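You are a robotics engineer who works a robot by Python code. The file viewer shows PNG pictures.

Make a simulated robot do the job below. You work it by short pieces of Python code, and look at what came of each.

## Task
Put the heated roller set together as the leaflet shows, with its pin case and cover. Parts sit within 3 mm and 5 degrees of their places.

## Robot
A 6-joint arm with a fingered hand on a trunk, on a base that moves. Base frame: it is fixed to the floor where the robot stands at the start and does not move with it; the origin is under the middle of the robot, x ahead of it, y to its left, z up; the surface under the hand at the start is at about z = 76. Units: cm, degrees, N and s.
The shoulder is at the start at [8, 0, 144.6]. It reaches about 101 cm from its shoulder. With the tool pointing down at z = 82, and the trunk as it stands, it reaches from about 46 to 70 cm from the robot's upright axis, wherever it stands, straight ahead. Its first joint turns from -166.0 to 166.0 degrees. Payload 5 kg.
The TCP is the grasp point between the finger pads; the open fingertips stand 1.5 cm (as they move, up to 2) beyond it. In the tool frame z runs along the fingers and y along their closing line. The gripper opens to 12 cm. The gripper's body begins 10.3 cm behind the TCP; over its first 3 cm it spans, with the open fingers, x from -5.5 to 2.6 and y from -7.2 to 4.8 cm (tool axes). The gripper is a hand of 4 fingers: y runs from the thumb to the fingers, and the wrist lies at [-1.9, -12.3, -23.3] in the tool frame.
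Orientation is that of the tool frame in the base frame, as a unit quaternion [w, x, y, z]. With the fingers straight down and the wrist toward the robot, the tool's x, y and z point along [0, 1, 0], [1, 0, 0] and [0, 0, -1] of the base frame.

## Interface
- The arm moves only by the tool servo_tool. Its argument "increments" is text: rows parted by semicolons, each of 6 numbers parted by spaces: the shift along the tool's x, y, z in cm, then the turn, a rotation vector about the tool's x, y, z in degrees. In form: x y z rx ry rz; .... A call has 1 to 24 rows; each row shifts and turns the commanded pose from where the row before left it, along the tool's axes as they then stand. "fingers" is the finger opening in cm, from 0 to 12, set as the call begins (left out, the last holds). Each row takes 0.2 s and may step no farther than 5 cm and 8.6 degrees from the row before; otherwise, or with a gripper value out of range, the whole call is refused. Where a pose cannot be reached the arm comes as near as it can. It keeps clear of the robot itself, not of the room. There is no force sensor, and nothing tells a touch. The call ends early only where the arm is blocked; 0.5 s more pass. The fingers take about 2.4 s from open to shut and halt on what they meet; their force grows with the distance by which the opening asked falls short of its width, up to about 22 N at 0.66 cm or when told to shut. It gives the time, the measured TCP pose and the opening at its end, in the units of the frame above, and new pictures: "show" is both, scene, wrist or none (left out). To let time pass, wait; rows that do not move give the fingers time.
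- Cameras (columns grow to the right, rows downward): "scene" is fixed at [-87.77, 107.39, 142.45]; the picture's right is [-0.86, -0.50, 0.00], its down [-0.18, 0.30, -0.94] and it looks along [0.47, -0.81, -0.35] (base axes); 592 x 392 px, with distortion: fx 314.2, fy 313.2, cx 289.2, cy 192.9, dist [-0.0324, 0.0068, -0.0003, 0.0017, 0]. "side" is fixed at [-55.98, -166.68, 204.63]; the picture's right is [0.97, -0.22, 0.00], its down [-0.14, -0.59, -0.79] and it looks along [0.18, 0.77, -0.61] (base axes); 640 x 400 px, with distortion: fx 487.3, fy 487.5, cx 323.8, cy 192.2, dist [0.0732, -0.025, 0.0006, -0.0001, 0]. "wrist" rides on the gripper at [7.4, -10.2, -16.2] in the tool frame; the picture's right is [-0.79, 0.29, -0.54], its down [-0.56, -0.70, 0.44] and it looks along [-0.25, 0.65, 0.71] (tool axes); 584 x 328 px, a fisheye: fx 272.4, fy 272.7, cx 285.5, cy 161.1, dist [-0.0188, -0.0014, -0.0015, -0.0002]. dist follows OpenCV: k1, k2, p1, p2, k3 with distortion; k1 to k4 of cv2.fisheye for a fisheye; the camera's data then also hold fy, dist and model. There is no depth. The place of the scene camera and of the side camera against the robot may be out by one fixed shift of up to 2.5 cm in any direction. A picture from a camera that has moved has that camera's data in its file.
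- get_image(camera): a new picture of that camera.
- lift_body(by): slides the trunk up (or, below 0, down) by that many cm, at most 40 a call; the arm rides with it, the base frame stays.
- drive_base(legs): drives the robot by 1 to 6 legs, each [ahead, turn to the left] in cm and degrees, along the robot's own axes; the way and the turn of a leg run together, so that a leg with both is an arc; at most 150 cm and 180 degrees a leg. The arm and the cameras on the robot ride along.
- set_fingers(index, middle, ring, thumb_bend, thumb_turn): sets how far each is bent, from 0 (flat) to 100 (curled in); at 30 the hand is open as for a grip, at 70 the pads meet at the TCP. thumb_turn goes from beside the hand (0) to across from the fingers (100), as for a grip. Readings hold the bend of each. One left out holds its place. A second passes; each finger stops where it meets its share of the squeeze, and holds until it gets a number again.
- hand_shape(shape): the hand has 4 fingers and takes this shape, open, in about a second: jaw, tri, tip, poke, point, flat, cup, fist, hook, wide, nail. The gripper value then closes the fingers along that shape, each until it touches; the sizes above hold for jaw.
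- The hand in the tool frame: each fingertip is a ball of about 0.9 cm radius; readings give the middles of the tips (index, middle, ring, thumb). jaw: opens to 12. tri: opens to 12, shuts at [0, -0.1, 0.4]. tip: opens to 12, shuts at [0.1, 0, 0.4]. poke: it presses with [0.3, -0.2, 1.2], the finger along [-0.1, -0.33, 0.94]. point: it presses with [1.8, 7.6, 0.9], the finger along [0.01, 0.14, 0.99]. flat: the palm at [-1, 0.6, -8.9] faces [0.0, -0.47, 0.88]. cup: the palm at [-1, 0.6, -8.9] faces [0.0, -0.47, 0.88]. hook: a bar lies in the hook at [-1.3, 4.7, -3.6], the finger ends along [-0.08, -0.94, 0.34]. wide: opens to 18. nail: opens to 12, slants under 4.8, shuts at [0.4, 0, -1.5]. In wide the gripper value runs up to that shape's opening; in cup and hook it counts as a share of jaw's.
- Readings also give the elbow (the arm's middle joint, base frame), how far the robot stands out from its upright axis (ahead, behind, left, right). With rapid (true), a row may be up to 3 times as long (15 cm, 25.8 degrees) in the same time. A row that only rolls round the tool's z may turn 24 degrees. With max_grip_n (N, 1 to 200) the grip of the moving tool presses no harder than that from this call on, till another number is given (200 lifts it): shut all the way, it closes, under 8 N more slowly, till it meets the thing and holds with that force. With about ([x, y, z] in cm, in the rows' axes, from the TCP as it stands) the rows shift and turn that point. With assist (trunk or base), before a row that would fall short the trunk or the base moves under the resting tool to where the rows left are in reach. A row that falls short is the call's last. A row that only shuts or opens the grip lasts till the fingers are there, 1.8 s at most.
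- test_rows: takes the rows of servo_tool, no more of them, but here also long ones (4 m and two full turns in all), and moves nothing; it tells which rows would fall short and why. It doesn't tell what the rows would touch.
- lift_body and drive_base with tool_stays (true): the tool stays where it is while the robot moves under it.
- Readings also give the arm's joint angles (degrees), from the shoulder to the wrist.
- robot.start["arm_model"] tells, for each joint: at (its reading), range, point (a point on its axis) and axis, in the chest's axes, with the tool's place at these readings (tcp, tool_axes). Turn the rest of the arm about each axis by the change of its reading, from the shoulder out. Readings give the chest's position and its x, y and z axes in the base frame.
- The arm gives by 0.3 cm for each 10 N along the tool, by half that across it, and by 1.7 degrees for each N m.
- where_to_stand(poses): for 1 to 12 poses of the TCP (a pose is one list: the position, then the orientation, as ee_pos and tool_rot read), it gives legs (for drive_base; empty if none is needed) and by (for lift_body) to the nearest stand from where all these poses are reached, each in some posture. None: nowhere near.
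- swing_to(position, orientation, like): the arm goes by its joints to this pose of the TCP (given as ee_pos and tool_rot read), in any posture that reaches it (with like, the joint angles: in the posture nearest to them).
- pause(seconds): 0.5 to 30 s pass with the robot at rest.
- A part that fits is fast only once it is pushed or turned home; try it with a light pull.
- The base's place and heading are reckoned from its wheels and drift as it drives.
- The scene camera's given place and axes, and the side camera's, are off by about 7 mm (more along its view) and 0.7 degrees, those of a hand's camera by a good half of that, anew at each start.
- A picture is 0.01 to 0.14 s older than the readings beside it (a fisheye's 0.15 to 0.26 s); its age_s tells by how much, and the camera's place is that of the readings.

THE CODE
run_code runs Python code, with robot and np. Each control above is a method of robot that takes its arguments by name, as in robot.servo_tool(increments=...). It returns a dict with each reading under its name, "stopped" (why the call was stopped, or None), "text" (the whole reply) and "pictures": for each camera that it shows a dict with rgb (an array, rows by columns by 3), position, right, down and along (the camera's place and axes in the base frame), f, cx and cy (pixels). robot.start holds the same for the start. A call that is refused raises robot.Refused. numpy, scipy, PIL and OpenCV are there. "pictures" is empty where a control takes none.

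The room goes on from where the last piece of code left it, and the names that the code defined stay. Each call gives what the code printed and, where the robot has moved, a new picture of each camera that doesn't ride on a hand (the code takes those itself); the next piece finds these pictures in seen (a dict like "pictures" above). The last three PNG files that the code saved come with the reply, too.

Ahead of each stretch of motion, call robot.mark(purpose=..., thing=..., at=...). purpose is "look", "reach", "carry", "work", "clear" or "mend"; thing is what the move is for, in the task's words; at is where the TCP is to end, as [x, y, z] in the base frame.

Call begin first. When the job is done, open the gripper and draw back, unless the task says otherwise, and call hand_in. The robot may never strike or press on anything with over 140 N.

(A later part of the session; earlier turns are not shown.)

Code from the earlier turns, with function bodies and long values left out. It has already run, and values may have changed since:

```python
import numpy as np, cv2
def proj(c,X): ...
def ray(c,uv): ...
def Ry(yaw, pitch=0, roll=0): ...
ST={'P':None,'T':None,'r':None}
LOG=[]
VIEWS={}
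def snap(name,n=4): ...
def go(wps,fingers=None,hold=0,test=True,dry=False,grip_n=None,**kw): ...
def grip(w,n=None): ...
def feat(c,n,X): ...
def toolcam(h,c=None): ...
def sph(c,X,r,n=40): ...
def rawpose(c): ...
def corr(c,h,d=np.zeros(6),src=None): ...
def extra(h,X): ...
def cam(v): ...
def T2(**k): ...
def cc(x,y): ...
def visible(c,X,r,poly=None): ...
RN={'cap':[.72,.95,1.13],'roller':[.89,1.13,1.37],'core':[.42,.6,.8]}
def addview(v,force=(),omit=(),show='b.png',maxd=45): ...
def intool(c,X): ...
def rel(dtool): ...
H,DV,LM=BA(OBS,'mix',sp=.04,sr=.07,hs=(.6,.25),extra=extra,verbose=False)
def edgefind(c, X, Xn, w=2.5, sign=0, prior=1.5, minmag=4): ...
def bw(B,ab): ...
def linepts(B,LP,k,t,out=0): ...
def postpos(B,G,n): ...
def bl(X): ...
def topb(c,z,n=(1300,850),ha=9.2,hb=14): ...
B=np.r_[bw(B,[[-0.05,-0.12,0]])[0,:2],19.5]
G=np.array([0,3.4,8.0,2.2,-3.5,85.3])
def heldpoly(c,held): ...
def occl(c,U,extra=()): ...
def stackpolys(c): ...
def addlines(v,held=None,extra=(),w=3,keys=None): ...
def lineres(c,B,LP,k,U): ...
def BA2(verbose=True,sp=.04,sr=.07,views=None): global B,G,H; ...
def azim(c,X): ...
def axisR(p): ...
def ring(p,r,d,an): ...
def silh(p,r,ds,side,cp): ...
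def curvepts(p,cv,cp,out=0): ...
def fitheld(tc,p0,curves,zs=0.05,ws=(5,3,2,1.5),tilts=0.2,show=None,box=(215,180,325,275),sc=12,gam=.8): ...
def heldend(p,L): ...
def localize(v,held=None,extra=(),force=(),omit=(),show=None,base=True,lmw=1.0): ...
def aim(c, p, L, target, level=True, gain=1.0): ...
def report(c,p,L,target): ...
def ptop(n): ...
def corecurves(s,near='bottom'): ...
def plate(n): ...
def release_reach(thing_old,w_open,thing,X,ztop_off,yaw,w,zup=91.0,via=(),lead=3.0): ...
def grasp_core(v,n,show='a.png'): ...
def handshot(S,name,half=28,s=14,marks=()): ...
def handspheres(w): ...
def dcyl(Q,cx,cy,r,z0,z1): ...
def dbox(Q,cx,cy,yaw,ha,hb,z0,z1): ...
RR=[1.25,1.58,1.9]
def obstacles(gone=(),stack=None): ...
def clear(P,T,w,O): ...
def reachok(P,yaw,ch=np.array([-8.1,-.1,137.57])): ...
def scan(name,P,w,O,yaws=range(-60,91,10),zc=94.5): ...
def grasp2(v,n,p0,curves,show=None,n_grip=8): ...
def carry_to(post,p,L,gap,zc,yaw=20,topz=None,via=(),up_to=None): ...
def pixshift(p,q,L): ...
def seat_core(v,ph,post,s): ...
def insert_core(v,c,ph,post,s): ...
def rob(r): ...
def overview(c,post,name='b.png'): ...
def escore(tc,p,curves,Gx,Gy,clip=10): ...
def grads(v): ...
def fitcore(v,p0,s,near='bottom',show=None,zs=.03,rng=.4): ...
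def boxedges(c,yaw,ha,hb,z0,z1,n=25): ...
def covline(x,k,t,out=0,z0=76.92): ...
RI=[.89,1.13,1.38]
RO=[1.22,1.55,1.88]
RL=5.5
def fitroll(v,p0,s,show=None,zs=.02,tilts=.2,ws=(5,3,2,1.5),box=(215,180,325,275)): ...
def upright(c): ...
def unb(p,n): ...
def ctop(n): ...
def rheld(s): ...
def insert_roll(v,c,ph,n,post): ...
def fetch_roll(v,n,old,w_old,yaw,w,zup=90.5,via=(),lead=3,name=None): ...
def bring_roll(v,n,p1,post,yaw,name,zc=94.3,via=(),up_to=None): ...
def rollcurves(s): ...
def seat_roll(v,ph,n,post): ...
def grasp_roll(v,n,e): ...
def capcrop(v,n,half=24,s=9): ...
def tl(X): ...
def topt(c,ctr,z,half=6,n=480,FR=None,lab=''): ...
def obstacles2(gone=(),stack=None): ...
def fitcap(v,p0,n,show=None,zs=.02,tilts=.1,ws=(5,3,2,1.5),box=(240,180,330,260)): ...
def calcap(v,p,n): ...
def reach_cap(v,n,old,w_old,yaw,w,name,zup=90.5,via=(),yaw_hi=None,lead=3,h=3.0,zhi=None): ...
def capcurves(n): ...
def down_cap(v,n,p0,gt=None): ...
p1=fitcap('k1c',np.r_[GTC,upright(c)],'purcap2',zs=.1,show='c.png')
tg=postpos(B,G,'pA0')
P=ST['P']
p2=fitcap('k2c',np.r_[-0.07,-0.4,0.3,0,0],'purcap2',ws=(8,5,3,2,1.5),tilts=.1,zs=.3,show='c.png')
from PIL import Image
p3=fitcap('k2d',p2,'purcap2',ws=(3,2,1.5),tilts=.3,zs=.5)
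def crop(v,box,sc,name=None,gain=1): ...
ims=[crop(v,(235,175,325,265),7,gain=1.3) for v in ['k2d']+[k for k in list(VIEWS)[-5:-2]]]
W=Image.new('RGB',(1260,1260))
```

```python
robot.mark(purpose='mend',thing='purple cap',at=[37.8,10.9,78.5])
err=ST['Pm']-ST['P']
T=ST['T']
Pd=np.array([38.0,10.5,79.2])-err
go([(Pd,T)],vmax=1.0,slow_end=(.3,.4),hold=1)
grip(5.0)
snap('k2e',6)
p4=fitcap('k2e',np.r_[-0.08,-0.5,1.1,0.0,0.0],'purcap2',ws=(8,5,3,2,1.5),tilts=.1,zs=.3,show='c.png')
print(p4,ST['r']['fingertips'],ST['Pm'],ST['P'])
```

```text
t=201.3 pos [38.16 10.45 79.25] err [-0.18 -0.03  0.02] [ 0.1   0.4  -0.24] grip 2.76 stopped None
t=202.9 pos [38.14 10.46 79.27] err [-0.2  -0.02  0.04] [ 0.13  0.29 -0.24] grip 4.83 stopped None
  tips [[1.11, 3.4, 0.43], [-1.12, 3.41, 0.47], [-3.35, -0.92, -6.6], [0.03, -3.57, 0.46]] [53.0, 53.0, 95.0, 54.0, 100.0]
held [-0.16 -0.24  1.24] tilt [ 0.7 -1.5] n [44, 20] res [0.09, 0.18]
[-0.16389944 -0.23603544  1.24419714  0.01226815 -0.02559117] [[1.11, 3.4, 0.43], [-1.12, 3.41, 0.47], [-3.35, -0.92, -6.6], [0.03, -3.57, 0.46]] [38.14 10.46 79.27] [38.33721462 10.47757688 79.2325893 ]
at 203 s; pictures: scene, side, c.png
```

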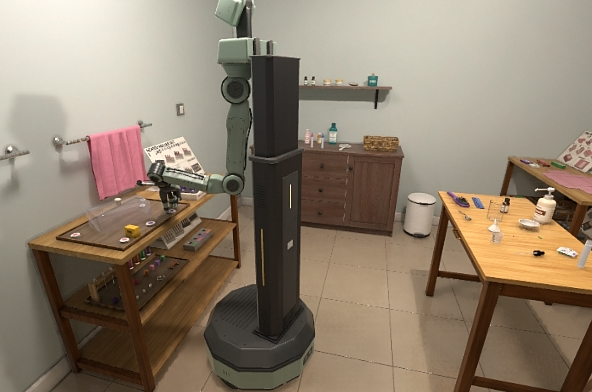

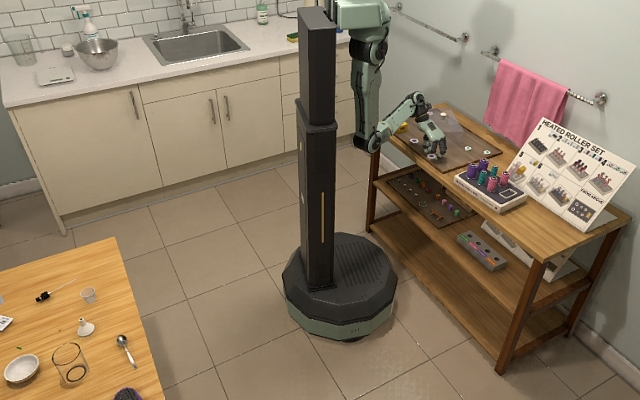

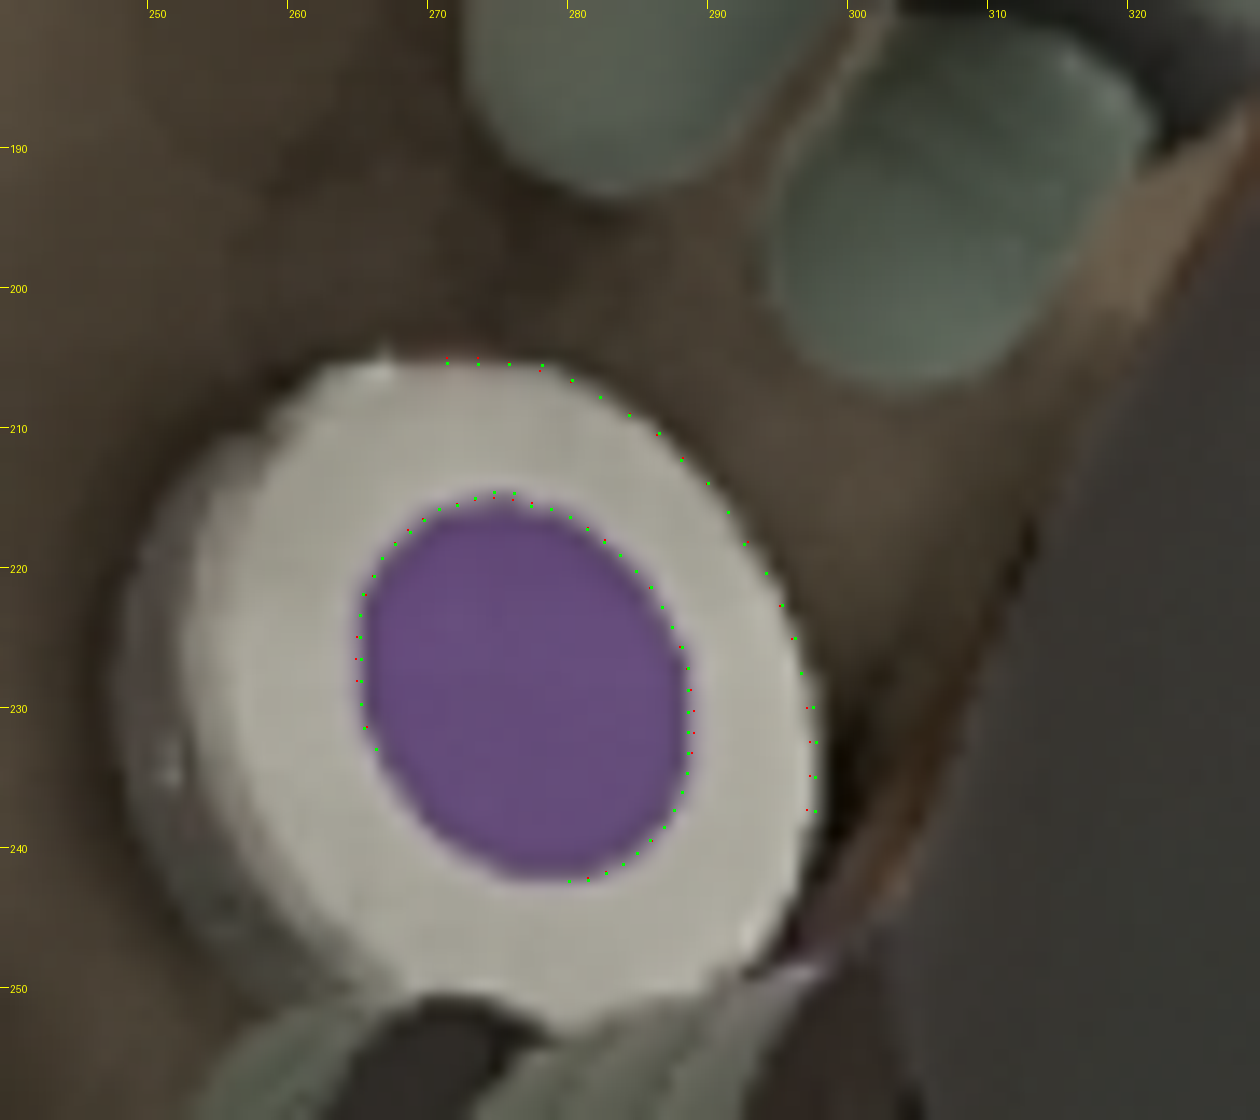

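```python
d=ST['T']@np.array([p4[0]-0.05,p4[1]-0.0,0]); 
Pd=ST['P']+[d[0],d[1],78.46-ST['Pm'][2]]
go([(Pd,ST['T'])],vmax=.6,hold=1)
print(ST['Pm'])
if abs(ST['Pm'][2]-78.47)<0.07:
    grip(0,6)
    snap('k2f',6)
    p5=fitcap('k2f',np.r_[0.05,0,.44,0.0,0.0],'purcap2',ws=(5,3,2,1.5),tilts=.1,zs=.3,show='c.png')
    print(p5,ST['r']['fingertips'],ST['Pm'],ST['P'])
```

```text
t=203.7 pos [37.81 10.52 78.46] err [-0.23 -0.07  0.04] [ 0.02  0.26 -0.1 ] grip 4.88 stopped None
[37.81 10.52 78.46]
t=204.8 pos [37.81 10.53 78.48] err [-0.23 -0.06  0.06] [-0.06  0.12 -0.12] grip 3.31 stopped None
  tips [[1.09, 2.41, 0.48], [-1.09, 2.45, 0.56], [-3.28, -0.83, -6.72], [-0.01, -2.93, 0.43]] [59.0, 60.0, 96.0, 58.0, 100.0]
held [ 0.08 -0.26  0.4 ] tilt [-0.4 -2.2] n [44, 20] res [0.1, 0.14]
[ 0.08392054 -0.26115224  0.39633914 -0.00628497 -0.03806549] [[1.09, 2.41, 0.48], [-1.09, 2.45, 0.56], [-3.28, -0.83, -6.72], [-0.01, -2.93, 0.43]] [37.81 10.53 78.48] [38.03757867 10.58549269 78.4225893 ]
at 205 s; pictures: scene, side, c.png
```

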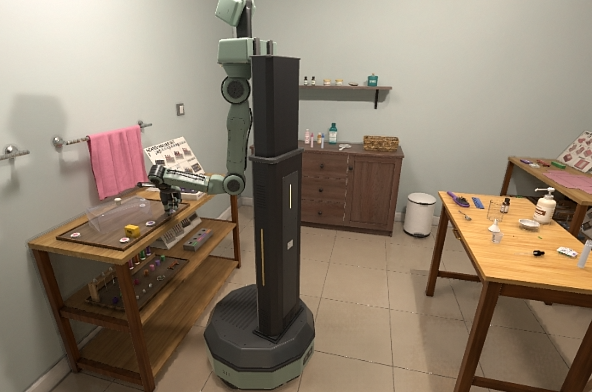

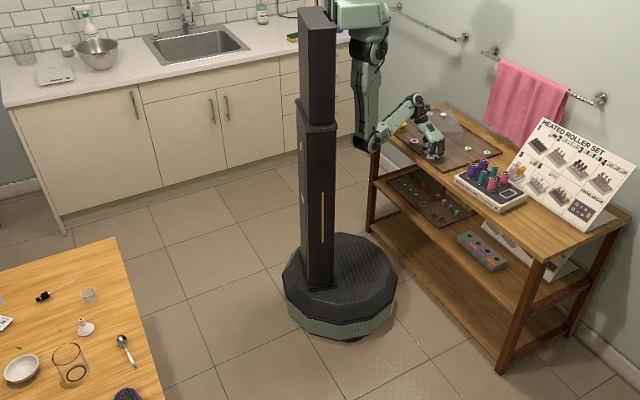

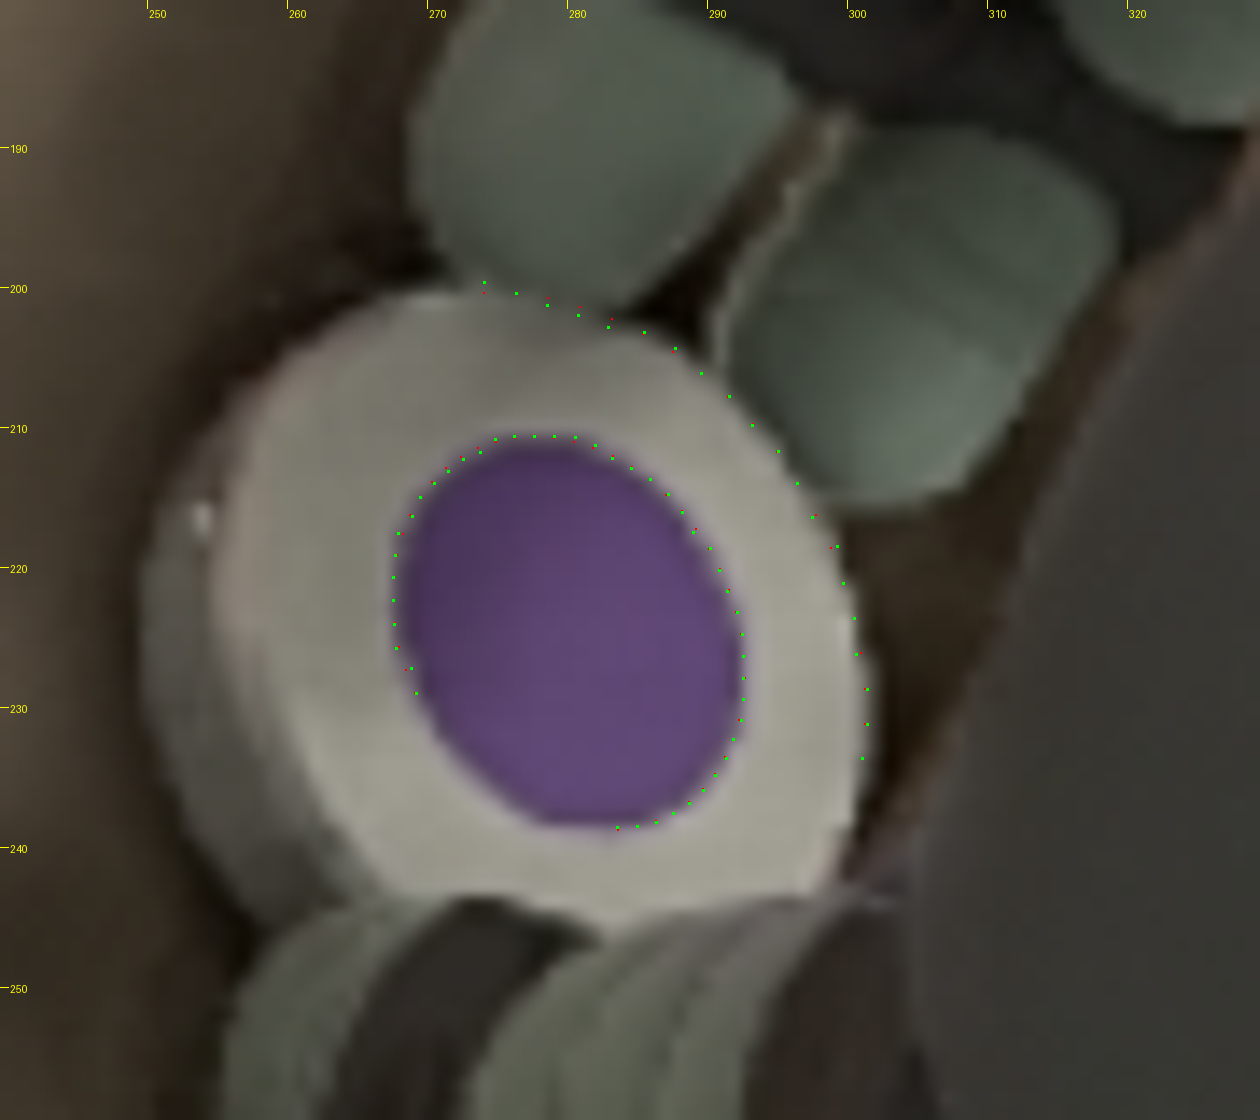

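```python
robot.mark(purpose='carry',thing='purple cap',at=[float(tg[0]),float(tg[1]),87.9])
P=ST['P']
go([(P+[0,0,3.0],ST['T'])],vmax=1.0,slow_start=(.3,.4,.6),hold=1)
snap('k2g',6)
p6=fitcap('k2g',p5,'purcap2',ws=(8,5,3,2,1.5),tilts=.1,zs=.3,show='c.png')
print(p6,ST['r']['fingertips'],ST['Pm'])
```

```text
t=206.3 pos [37.93 10.57 81.38] err [-0.11 -0.02 -0.04] [-0.06  0.12 -0.12] grip 0.91 stopped None
held [-0.13 -0.26  0.31] tilt [  2.6 -20.5] n [28, 4] res [0.33, 0.91]
[-0.12983025 -0.26094586  0.31254276  0.0453319  -0.35785743] [[1.11, 1.17, 0.54], [-1.2, 1.39, 0.49], [-3.36, -0.79, -6.54], [0.02, -1.62, 0.48]] [37.93 10.57 81.38]
at 206 s; pictures: scene, side, c.png
```

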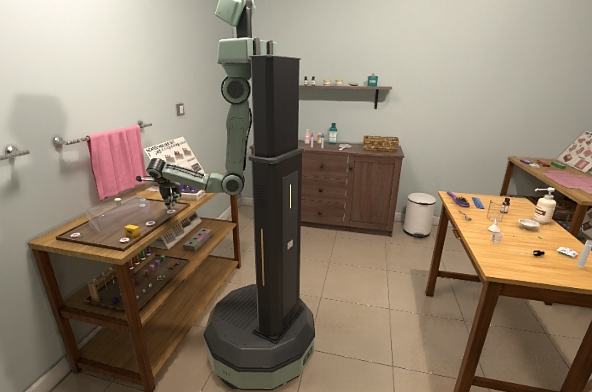

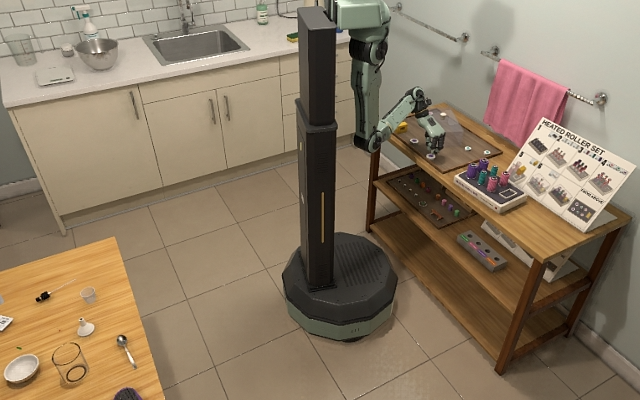

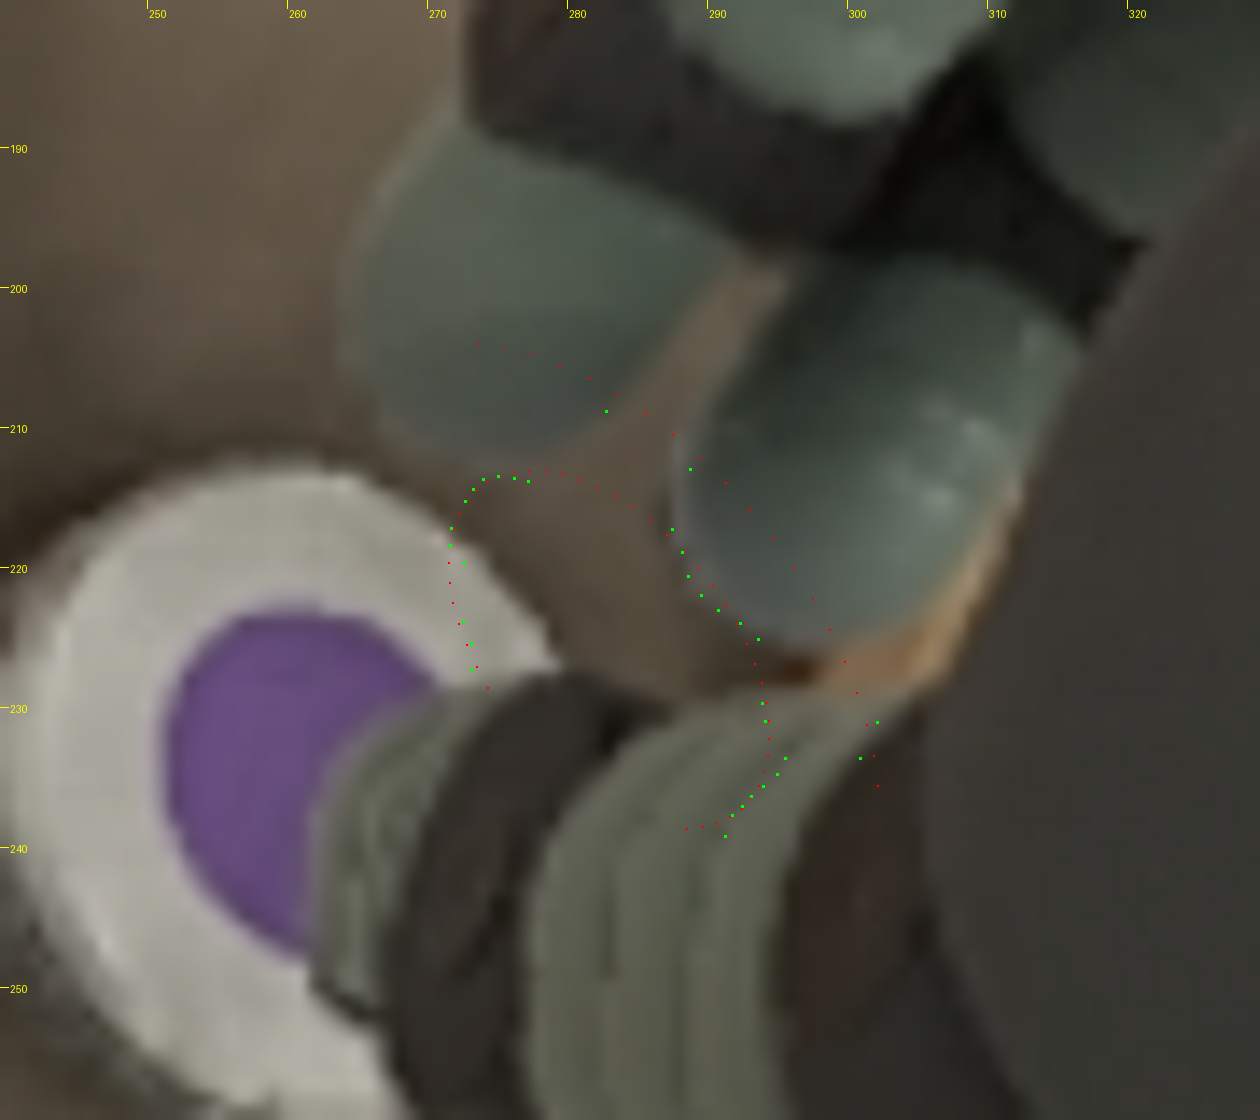

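```python
robot.mark(purpose='mend',thing='purple cap',at=[37.8,10.6,77.0])
r=robot.hand_shape(shape='nail'); print(r['fingertips'],r['gripper_width'],r['ee_pos'])
grip(4.8,5)
snap('k2h',6)
print(ST['r']['text'])
Image.fromarray(np.clip(VIEWS['k2h']['rgb']*1.2,0,255).astype(np.uint8)).resize((1168,656),Image.LANCZOS).save('w.png')
crop('k2h',(215,140,365,290),8,'a.png',gain=1.3)
```

```text
[[0.08, 6.77, 0.36], [-1.18, -0.56, -5.28], [-3.36, -0.79, -6.54], [0.03, -6.64, 0.37]] 10.75 [37.92, 10.56, 81.37]
t=209.0 pos [37.93 10.56 81.36] err [-0.11 -0.03 -0.06] [-0.06  0.12 -0.12] grip 4.77 stopped None
  tips [[0.33, 3.19, -1.59], [-1.02, -0.4, -5.63], [-3.27, -0.8, -6.63], [0.12, -3.35, -1.34]] [65.0, 93.0, 96.0, 42.0, 100.0]
time_s: 209.0
ee_pos: [37.93, 10.56, 81.36]
tool_rot: [0.013, 0.971, 0.241, 0.002]
gripper_width: 4.77
shape: nail
bend: [65.0, 93.0, 96.0, 42.0, 100.0]
fingertips: [[0.33, 3.19, -1.59], [-1.02, -0.4, -5.63], [-3.27, -0.8, -6.63], [0.12, -3.35, -1.34]]
joint angles: [-34.7, -0.4, 0.0, 109.6, -40.6, -109.3, 82.9]
elbow: [2.9, 2.05, 96.76]
joints allow a turn about the tool's z of: [10.0, -170.0]
trunk travel left (down, up): [-65.5, 18.5]
robot x, y, heading: [-8.07, -0.16, 0.0]
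stands out: [50.8, 29.6, 33.8, 33.8]
chest position: [-8.18, -0.04, 137.67]
chest axes: [[1.0, 0.0002, 0.0], [-0.0002, 1.0, 0.0], [0.0, 0.0, 1.0]]
at 209 s; pictures: scene, side, w.png, a.png
```

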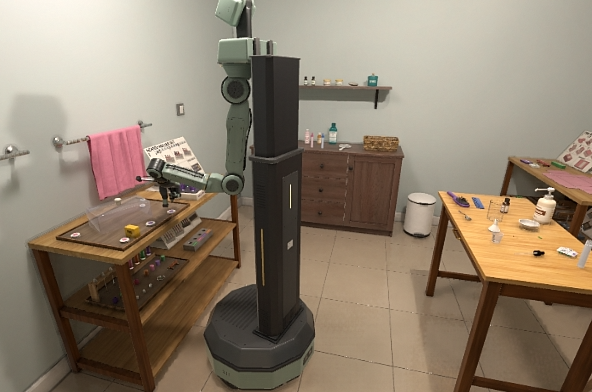

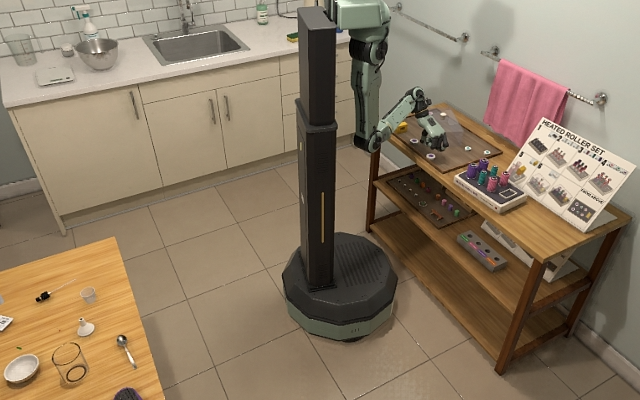

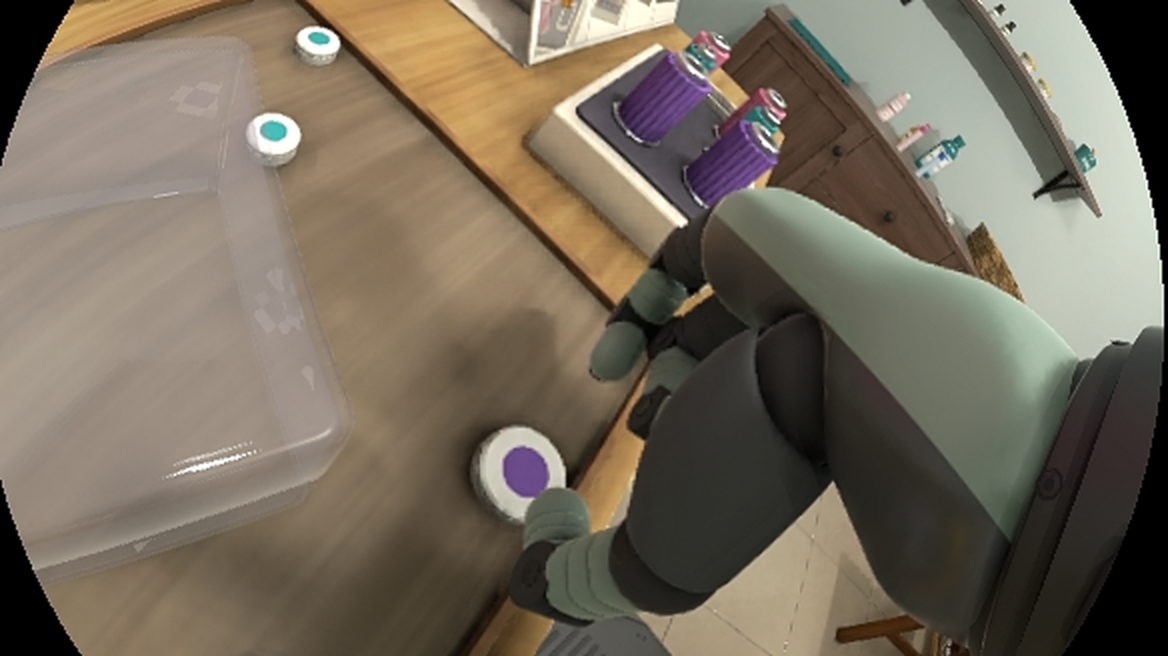

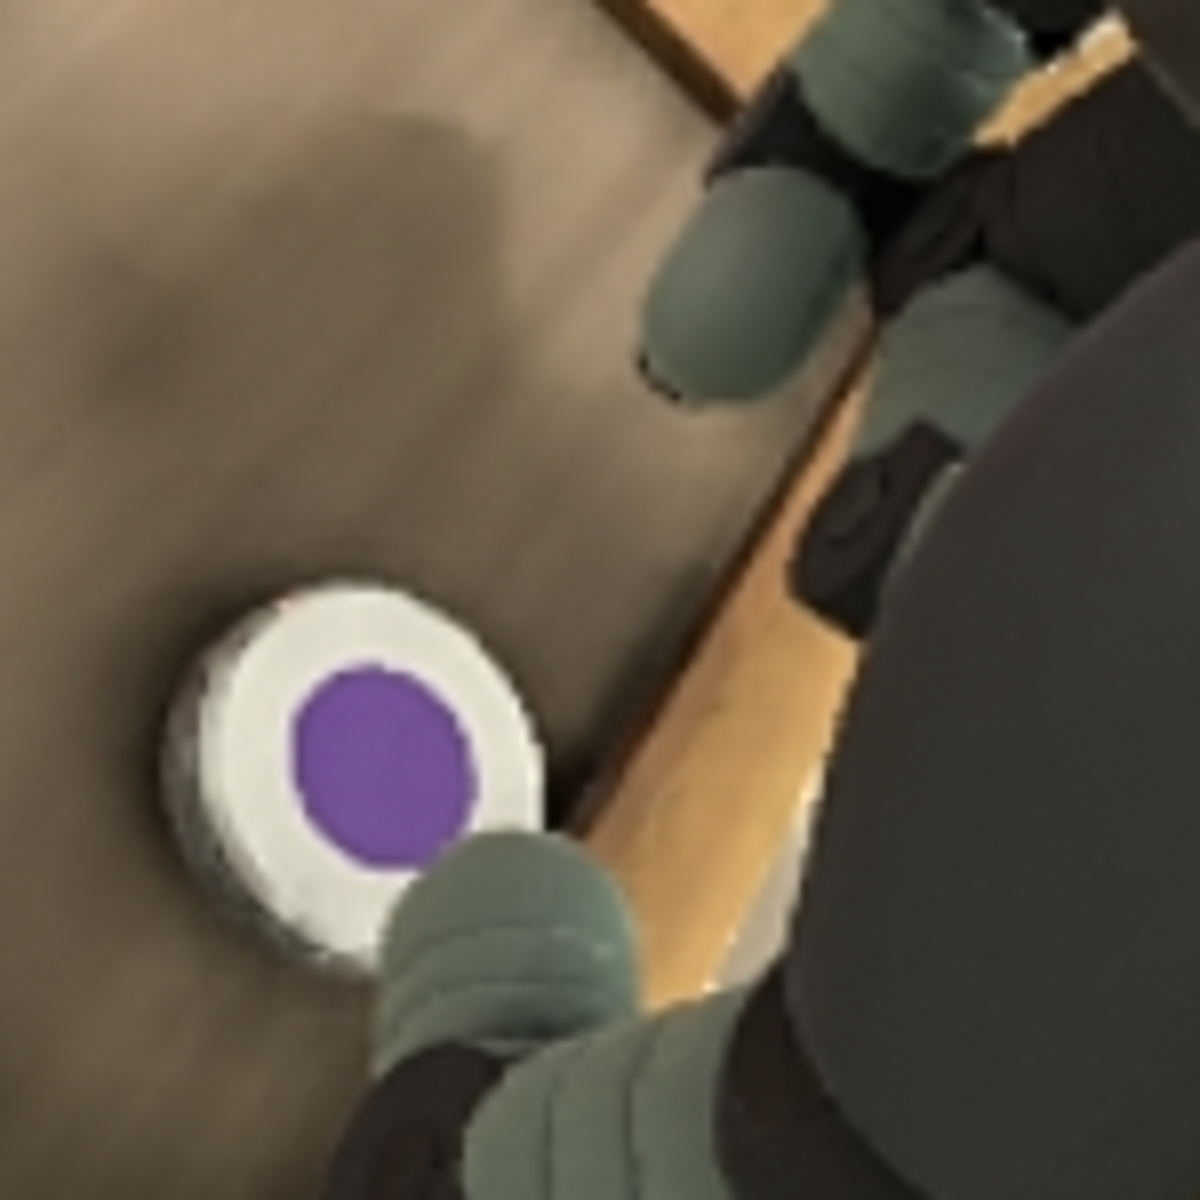

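```python
tc=toolcam(H,VIEWS['k2h'])
print({k:tc[k] for k in ['position','right','down','along']})
def balls(v,tips,box,sc,name,extra=()):
    from PIL import ImageDraw
    tc=toolcam(H,VIEWS[v]); im=crop(v,box,sc,gain=1.5); d=ImageDraw.Draw(im)
    for t in tips:
        t=np.array(t); w=t-tc['position']; w/=np.linalg.norm(w); a=np.cross(w,[1,0,0]); a/=np.linalg.norm(a); b=np.cross(w,a)
        X=np.array([t+.9*(a*np.cos(q)+b*np.sin(q)) for q in np.linspace(0,2*np.pi,60)]+[t])
        for u in proj(tc,X):
            x,y=(u[0]+.5-box[0])*sc,(u[1]+.5-box[1])*sc; d.ellipse([x-1.5,y-1.5,x+1.5,y+1.5],fill=(255,0,0))
    for X in extra:
        u=proj(tc,np.array([X]))[0]; x,y=(u[0]+.5-box[0])*sc,(u[1]+.5-box[1])*sc; d.ellipse([x-3,y-3,x+3,y+3],fill=(255,255,0))
    im.save(name)
balls('k2h',[[0.33,3.19,-1.59],[0.12,-3.35,-1.34]],(250,145,340,315),7,'a.png')
balls('k2h',[[0.33,3.19,-1.59]],(285,150,335,200),20,'b.png')
balls('k2e',[[1.11,3.4,0.43],[-1.12,3.41,0.47],[0.03,-3.57,0.46]],(240,160,340,295),9,'c.png')
for u in [(295,185),(299.5,189.7),(297,187.5)]:
    r_=ray(tc,u); r_=np.array(r_).reshape(-1)[-3:]
    for x in (0,0.33,.6):
        print(u,x,(tc['position']+r_*(x-tc['position'][0])/r_[0]).round(2))
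ph=fitcap('k2h',np.r_[0.1,-.3,3.33,0,-.026],'purcap2',ws=(5,3,2,1.5),tilts=.002,zs=.02); print(ph)
```

```text
{'position': array([  7.59926206, -10.02386069, -16.32874252]), 'right': array([-0.78411596,  0.29404269, -0.54653551]), 'down': array([-0.56723114, -0.69687243,  0.43888227]), 'along': array([-0.2518154 ,  0.65414655,  0.71321897])}
(295, 185) 0 [0.   3.9  0.59]
(295, 185) 0.33 [ 0.33  3.3  -0.15]
(295, 185) 0.6 [ 0.6   2.8  -0.75]
(299.5, 189.7) 0 [ 0.    2.84 -0.55]
(299.5, 189.7) 0.33 [ 0.33  2.28 -1.23]
(299.5, 189.7) 0.6 [ 0.6   1.82 -1.79]
(297, 187.5) 0 [0.   3.35 0.04]
(297, 187.5) 0.33 [ 0.33  2.77 -0.67]
(297, 187.5) 0.6 [ 0.6   2.3  -1.25]
held [-0.04 -0.37  3.33] tilt [ 0.  -1.5] n [44, 20] res [0.16, 0.14]
[-0.04431808 -0.37447805  3.33101091  0.00008921 -0.02598458]
at 209 s; pictures: a.png, b.png, c.png
```

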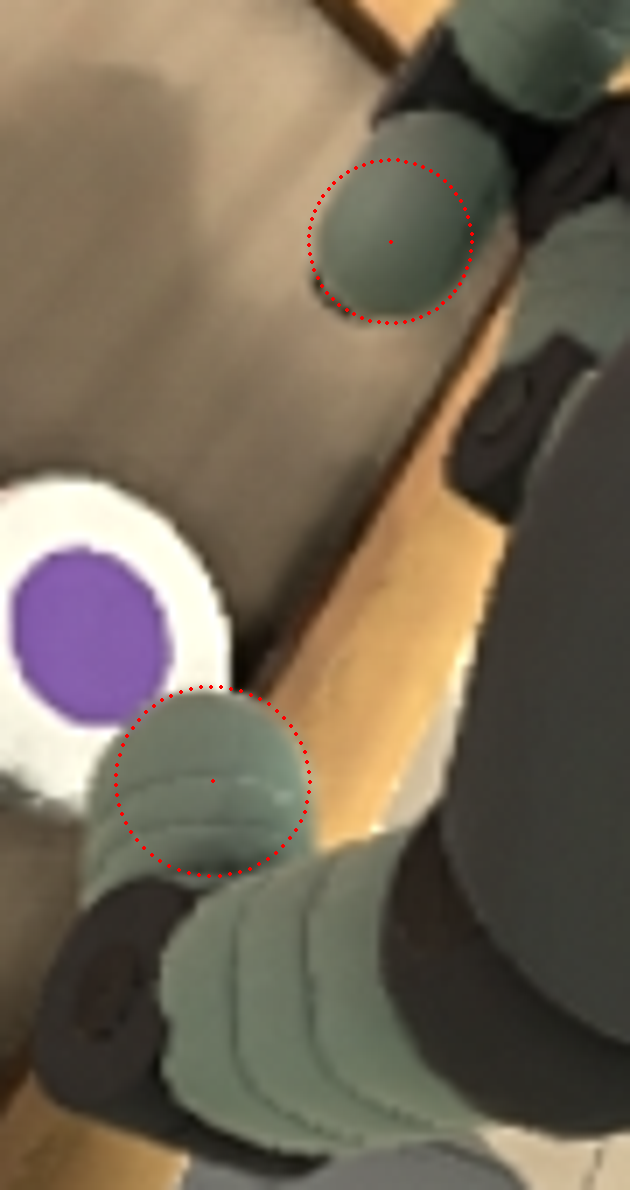

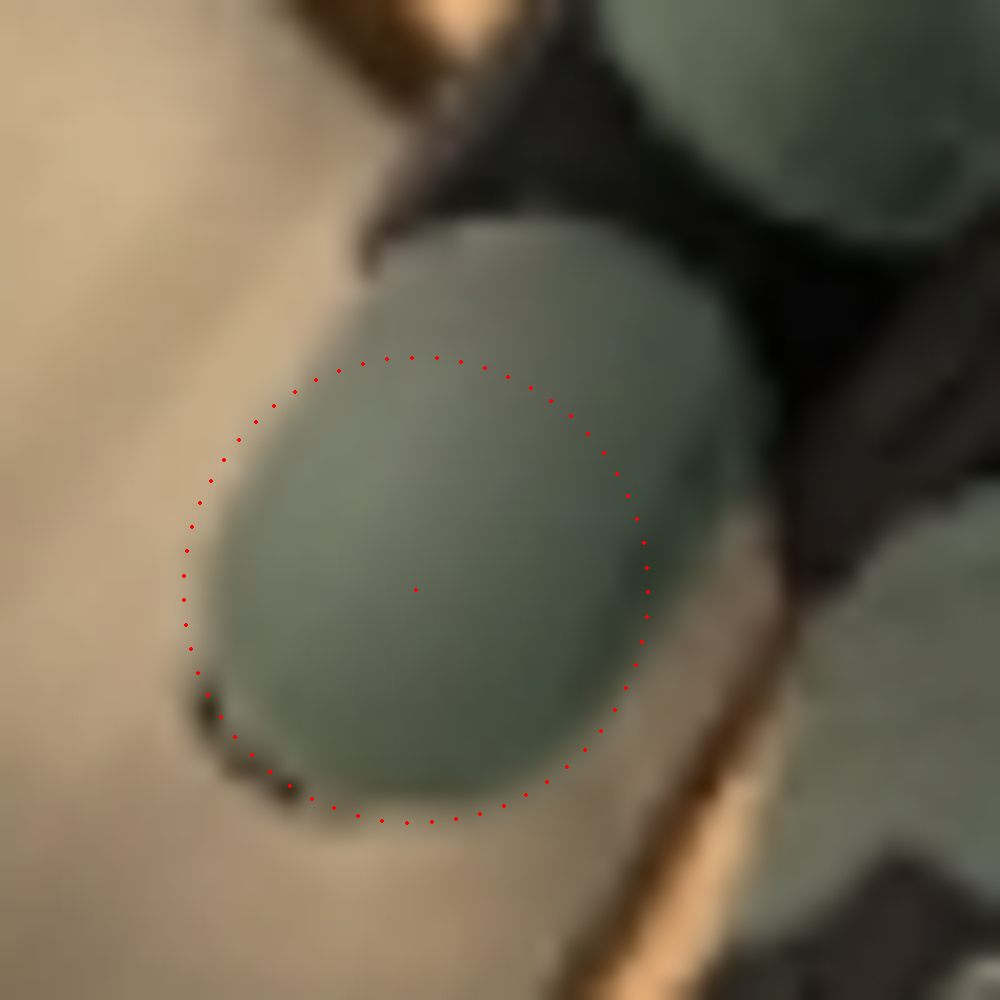

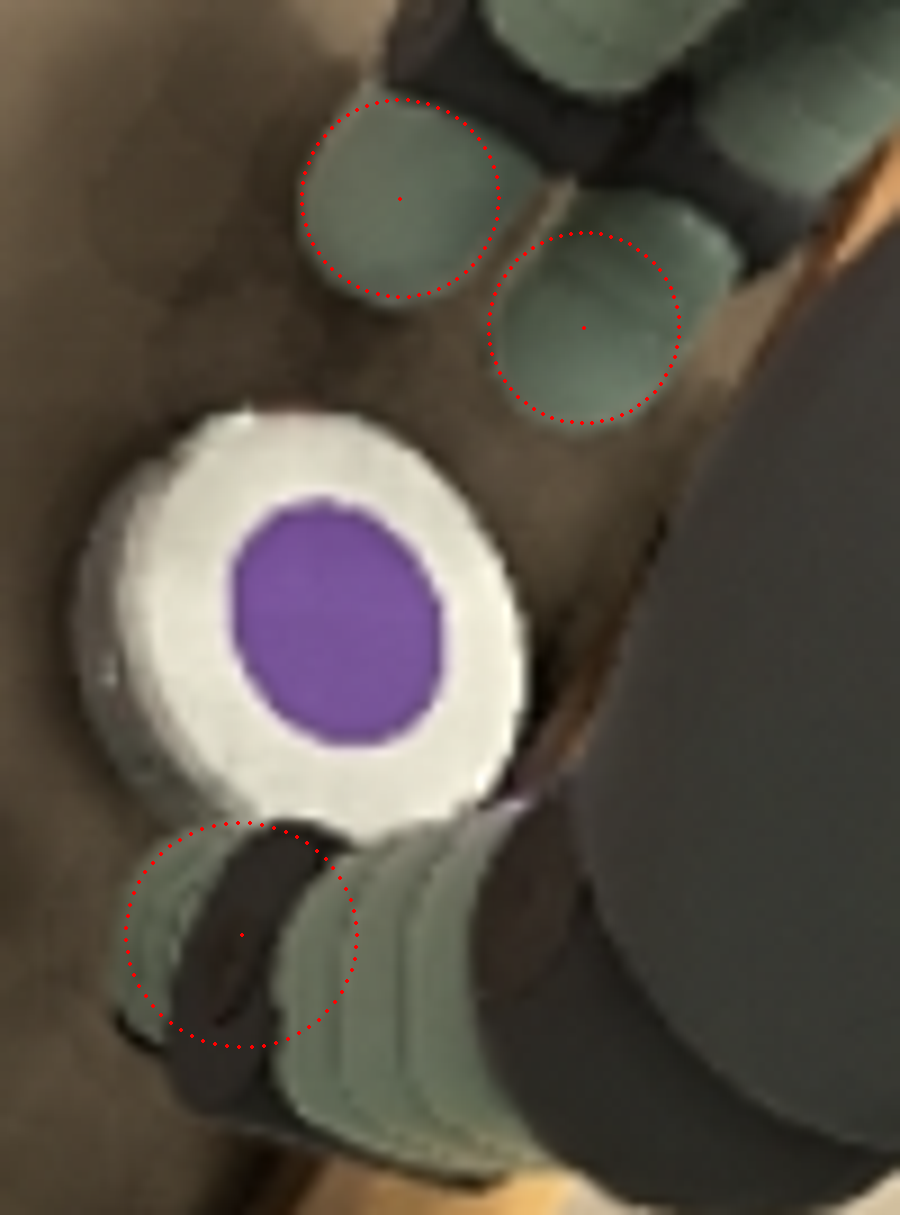

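```python
print([k for k in VIEWS['k2h'] if k!='rgb'])
print(RN)
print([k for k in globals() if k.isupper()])
for v in VIEWS:
    d=VIEWS[v]
    for k in ['tips','fingertips','grip']:
        if k in d and (v.startswith('q') or v.startswith('k')): print(v,k,d[k])
for u,x in [((265,285.7),1.1),((265,285.7),.9),((316,158),.33),((308,158),1.2)]:
    r_=np.array(ray(tc,u)).reshape(-1)[-3:]; print(u,x,(tc['position']+r_*(x-tc['position'][0])/r_[0]).round(2))
# cap profile overlay on k2f
from PIL import ImageDraw
def rings(v,p,rs,box,sc,name,gain=1.8):
    tc=toolcam(H,VIEWS[v]); im=crop(v,box,sc,gain=gain); d=ImageDraw.Draw(im); R=axisR(p)
    cols=[(255,0,0),(0,255,0),(0,128,255),(255,255,0),(255,0,255)]
    for i,(r,z) in enumerate(rs):
        a=np.linspace(0,2*np.pi,90); X=p[:3]+(R@np.array([r*np.cos(a),r*np.sin(a),z+0*a])).T
        for u in proj(tc,X):
            x,y=(u[0]+.5-box[0])*sc,(u[1]+.5-box[1])*sc; d.ellipse([x-1.5,y-1.5,x+1.5,y+1.5],fill=cols[i%5])
    im.save(name)
rings('k2f',p5,[(2.0,0.05),(2.05,.5),(2.05,1.11)],(242,192,310,255),16,'a.png')
rings('k2d',p3,[(2.0,0.05),(2.05,.5),(2.05,1.11)],(242,192,310,255),16,'b.png',gain=1.5)
```

```text
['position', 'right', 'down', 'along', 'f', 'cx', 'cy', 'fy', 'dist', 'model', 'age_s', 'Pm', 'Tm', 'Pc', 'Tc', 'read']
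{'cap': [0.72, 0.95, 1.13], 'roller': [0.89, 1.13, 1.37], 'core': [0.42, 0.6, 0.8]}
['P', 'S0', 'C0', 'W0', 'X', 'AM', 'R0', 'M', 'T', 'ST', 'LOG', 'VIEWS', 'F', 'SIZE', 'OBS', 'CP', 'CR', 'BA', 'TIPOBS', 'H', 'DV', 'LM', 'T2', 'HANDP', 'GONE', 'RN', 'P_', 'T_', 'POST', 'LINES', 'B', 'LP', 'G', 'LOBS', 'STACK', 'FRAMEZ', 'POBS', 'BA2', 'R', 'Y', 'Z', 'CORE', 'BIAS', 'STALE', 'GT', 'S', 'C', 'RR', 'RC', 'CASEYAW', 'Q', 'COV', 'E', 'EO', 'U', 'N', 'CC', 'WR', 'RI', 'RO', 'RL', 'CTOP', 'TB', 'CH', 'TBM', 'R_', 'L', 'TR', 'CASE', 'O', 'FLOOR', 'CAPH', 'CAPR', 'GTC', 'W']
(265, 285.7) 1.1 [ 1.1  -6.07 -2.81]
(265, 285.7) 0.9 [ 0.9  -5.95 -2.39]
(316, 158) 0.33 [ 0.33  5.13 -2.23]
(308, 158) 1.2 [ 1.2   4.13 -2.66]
at 209 s; pictures: a.png, b.png
```

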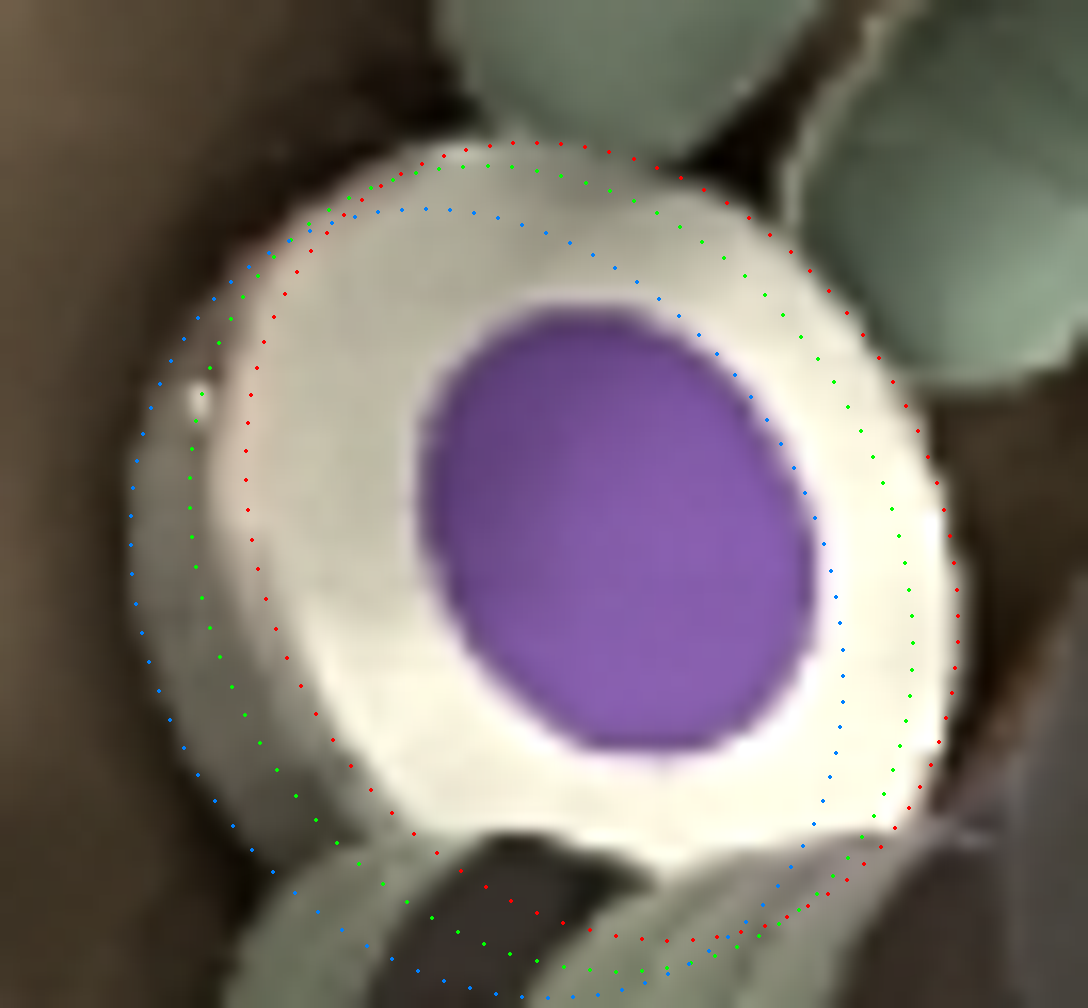

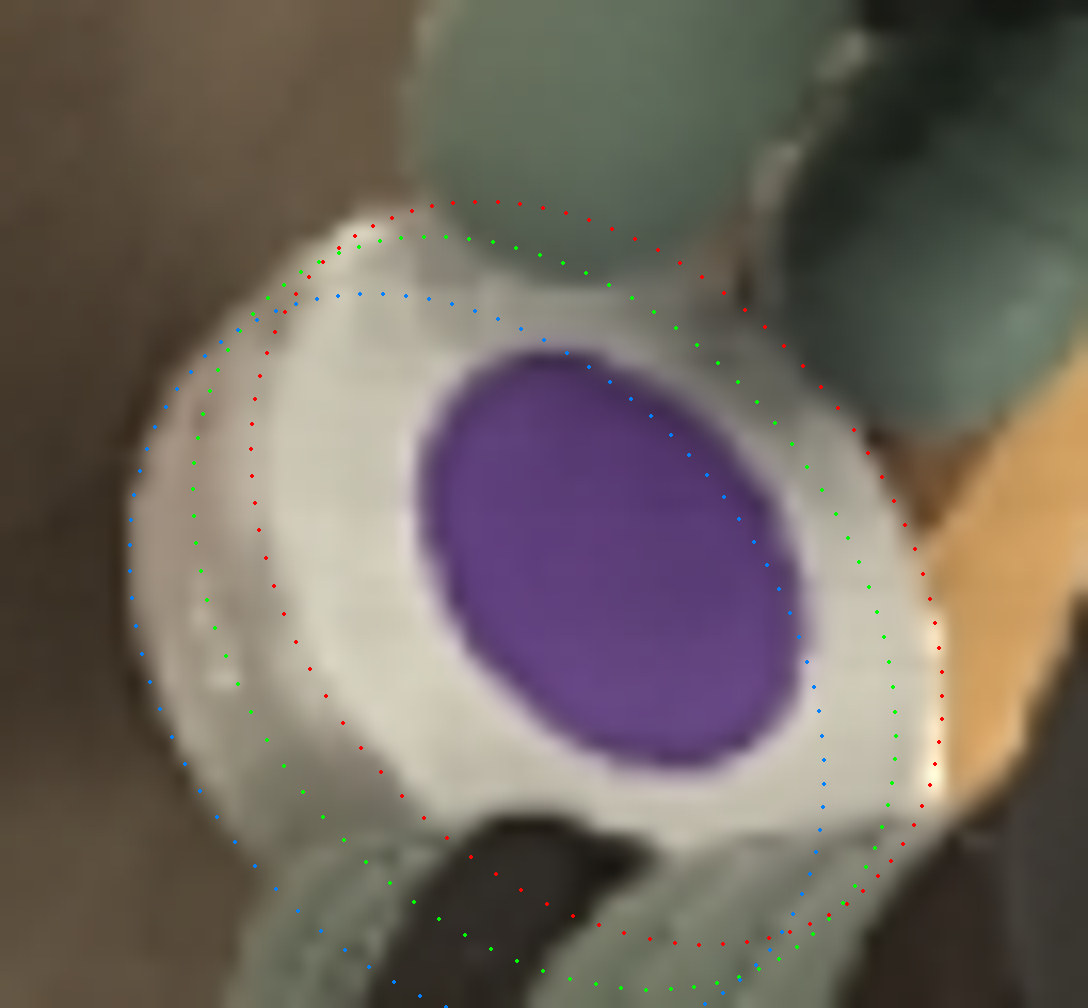

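```python
print(len(LOG),type(LOG[-1]))
for v in VIEWS:
    rd=VIEWS[v].get('read')
    if rd and (v[0] in 'qk'): print(v,rd.get('time_s'),rd.get('gripper_width'),rd.get('fingertips'))
print(RO,RI,RR,RL)
```

```text
106 <class 'tuple'>
q1a 109.9 3.03 [[1.18, 2.26, 0.47], [-1.19, 2.37, 0.52], [-3.29, -0.51, -7.79], [-0.02, -2.58, 0.35]]
q1b 111.6 3.04 [[1.18, 2.26, 0.47], [-1.19, 2.37, 0.52], [-3.29, -0.51, -7.79], [-0.02, -2.58, 0.35]]
q1c 113.0 3.08 [[1.18, 2.26, 0.47], [-1.19, 2.37, 0.52], [-3.29, -0.51, -7.79], [0.08, -2.54, 0.3]]
q2a 122.8 2.99 [[1.17, 2.22, 0.54], [-1.28, 2.29, 0.52], [-3.31, -0.6, -7.81], [-0.06, -2.57, 0.33]]
q2b 124.3 2.99 [[1.17, 2.22, 0.54], [-1.28, 2.29, 0.52], [-3.31, -0.6, -7.81], [-0.06, -2.57, 0.33]]
q2c 125.7 2.99 [[1.17, 2.22, 0.54], [-1.22, 2.35, 0.38], [-3.29, -0.57, -7.83], [-0.09, -2.6, 0.29]]
q3a 138.1 1.42 [[1.07, 1.36, 0.47], [-1.09, 1.62, 0.48], [-3.31, -0.47, -7.64], [0.07, -2.07, 0.41]]
q3b 139.6 1.41 [[1.08, 1.41, 0.53], [-1.09, 1.62, 0.48], [-3.31, -0.47, -7.64], [-0.01, -2.01, 0.4]]
q3c 140.9 1.43 [[1.18, 1.34, 0.54], [-1.09, 1.57, 0.54], [-3.31, -0.47, -7.64], [0.0, -2.14, 0.4]]
q4a 155.3 1.62 [[1.02, 1.68, 0.46], [-1.2, 1.73, 0.51], [-3.25, -0.53, -7.89], [0.05, -1.88, 0.34]]
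q4a2 156.0 1.63 [[1.02, 1.68, 0.46], [-1.2, 1.73, 0.51], [-3.32, -0.51, -7.71], [0.05, -1.88, 0.34]]
q4b 157.3 1.49 [[1.02, 1.68, 0.46], [-1.2, 1.73, 0.51], [-3.32, -0.51, -7.71], [-0.01, -1.9, 0.39]]
q4c 159.0 1.49 [[1.07, 1.61, 0.53], [-1.14, 1.7, 0.41], [-3.34, -0.6, -7.69], [0.04, -1.73, 0.37]]
q5a 170.1 2.04 [[1.16, 1.93, 0.5], [-1.08, 2.26, 0.48], [-3.23, -0.43, -7.69], [-0.01, -2.19, 0.44]]
q5b 171.4 2.03 [[1.16, 1.93, 0.5], [-1.08, 2.26, 0.48], [-3.38, -0.61, -7.67], [-0.01, -2.19, 0.44]]
q5c 173.1 2.16 [[1.16, 1.93, 0.5], [-1.08, 2.26, 0.48], [-3.38, -0.61, -7.67], [-0.01, -2.19, 0.44]]
q6a 187.0 2.2 [[1.2, 1.74, 0.52], [-1.18, 2.32, 0.46], [-3.3, -0.46, -7.74], [-0.02, -2.13, 0.34]]
q6b 188.3 2.11 [[1.2, 1.72, 0.43], [-1.18, 2.32, 0.46], [-3.3, -0.46, -7.74], [-0.02, -2.13, 0.34]]
q6c 189.8 2.07 [[1.2, 1.72, 0.43], [-1.18, 2.32, 0.46], [-3.3, -0.46, -7.74], [-0.02, -2.13, 0.34]]
k1a 195.0 4.78 [[1.08, 3.4, 0.54], [-1.1, 3.43, 0.47], [-3.33, -0.85, -6.64], [-0.07, -3.44, 0.44]]
k1b 196.7 4.92 [[1.08, 3.4, 0.54], [-1.1, 3.43, 0.47], [-3.33, -0.85, -6.64], [-0.11, -3.42, 0.43]]
k1c 198.7 3.18 [[1.08, 1.89, 0.5], [-1.1, 2.09, 0.48], [-3.27, -0.86, -6.67], [0.05, -3.38, 0.43]]
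k2c 200.4 2.76 [[1.08, 1.54, 0.37], [-1.1, 2.09, 0.48], [-3.31, -0.64, -7.6], [-0.05, -3.01, 0.37]]
k2d 200.4 2.76 [[1.08, 1.54, 0.37], [-1.1, 2.09, 0.48], [-3.31, -0.64, -7.6], [-0.05, -3.01, 0.37]]
k2e 202.9 4.83 [[1.11, 3.4, 0.43], [-1.12, 3.41, 0.47], [-3.35, -0.92, -6.6], [0.03, -3.57, 0.46]]
k2f 204.8 3.31 [[1.09, 2.41, 0.48], [-1.09, 2.45, 0.56], [-3.28, -0.83, -6.72], [-0.01, -2.93, 0.43]]
k2g 206.3 0.91 [[1.11, 1.17, 0.54], [-1.2, 1.39, 0.49], [-3.36, -0.79, -6.54], [0.02, -1.62, 0.48]]
k2h 209.0 4.77 [[0.33, 3.19, -1.59], [-1.02, -0.4, -5.63], [-3.27, -0.8, -6.63], [0.12, -3.35, -1.34]]
[1.22, 1.55, 1.88] [0.89, 1.13, 1.38] [1.25, 1.58, 1.9] 5.5
at 209 s; pictures: none, as the robot has not moved
```

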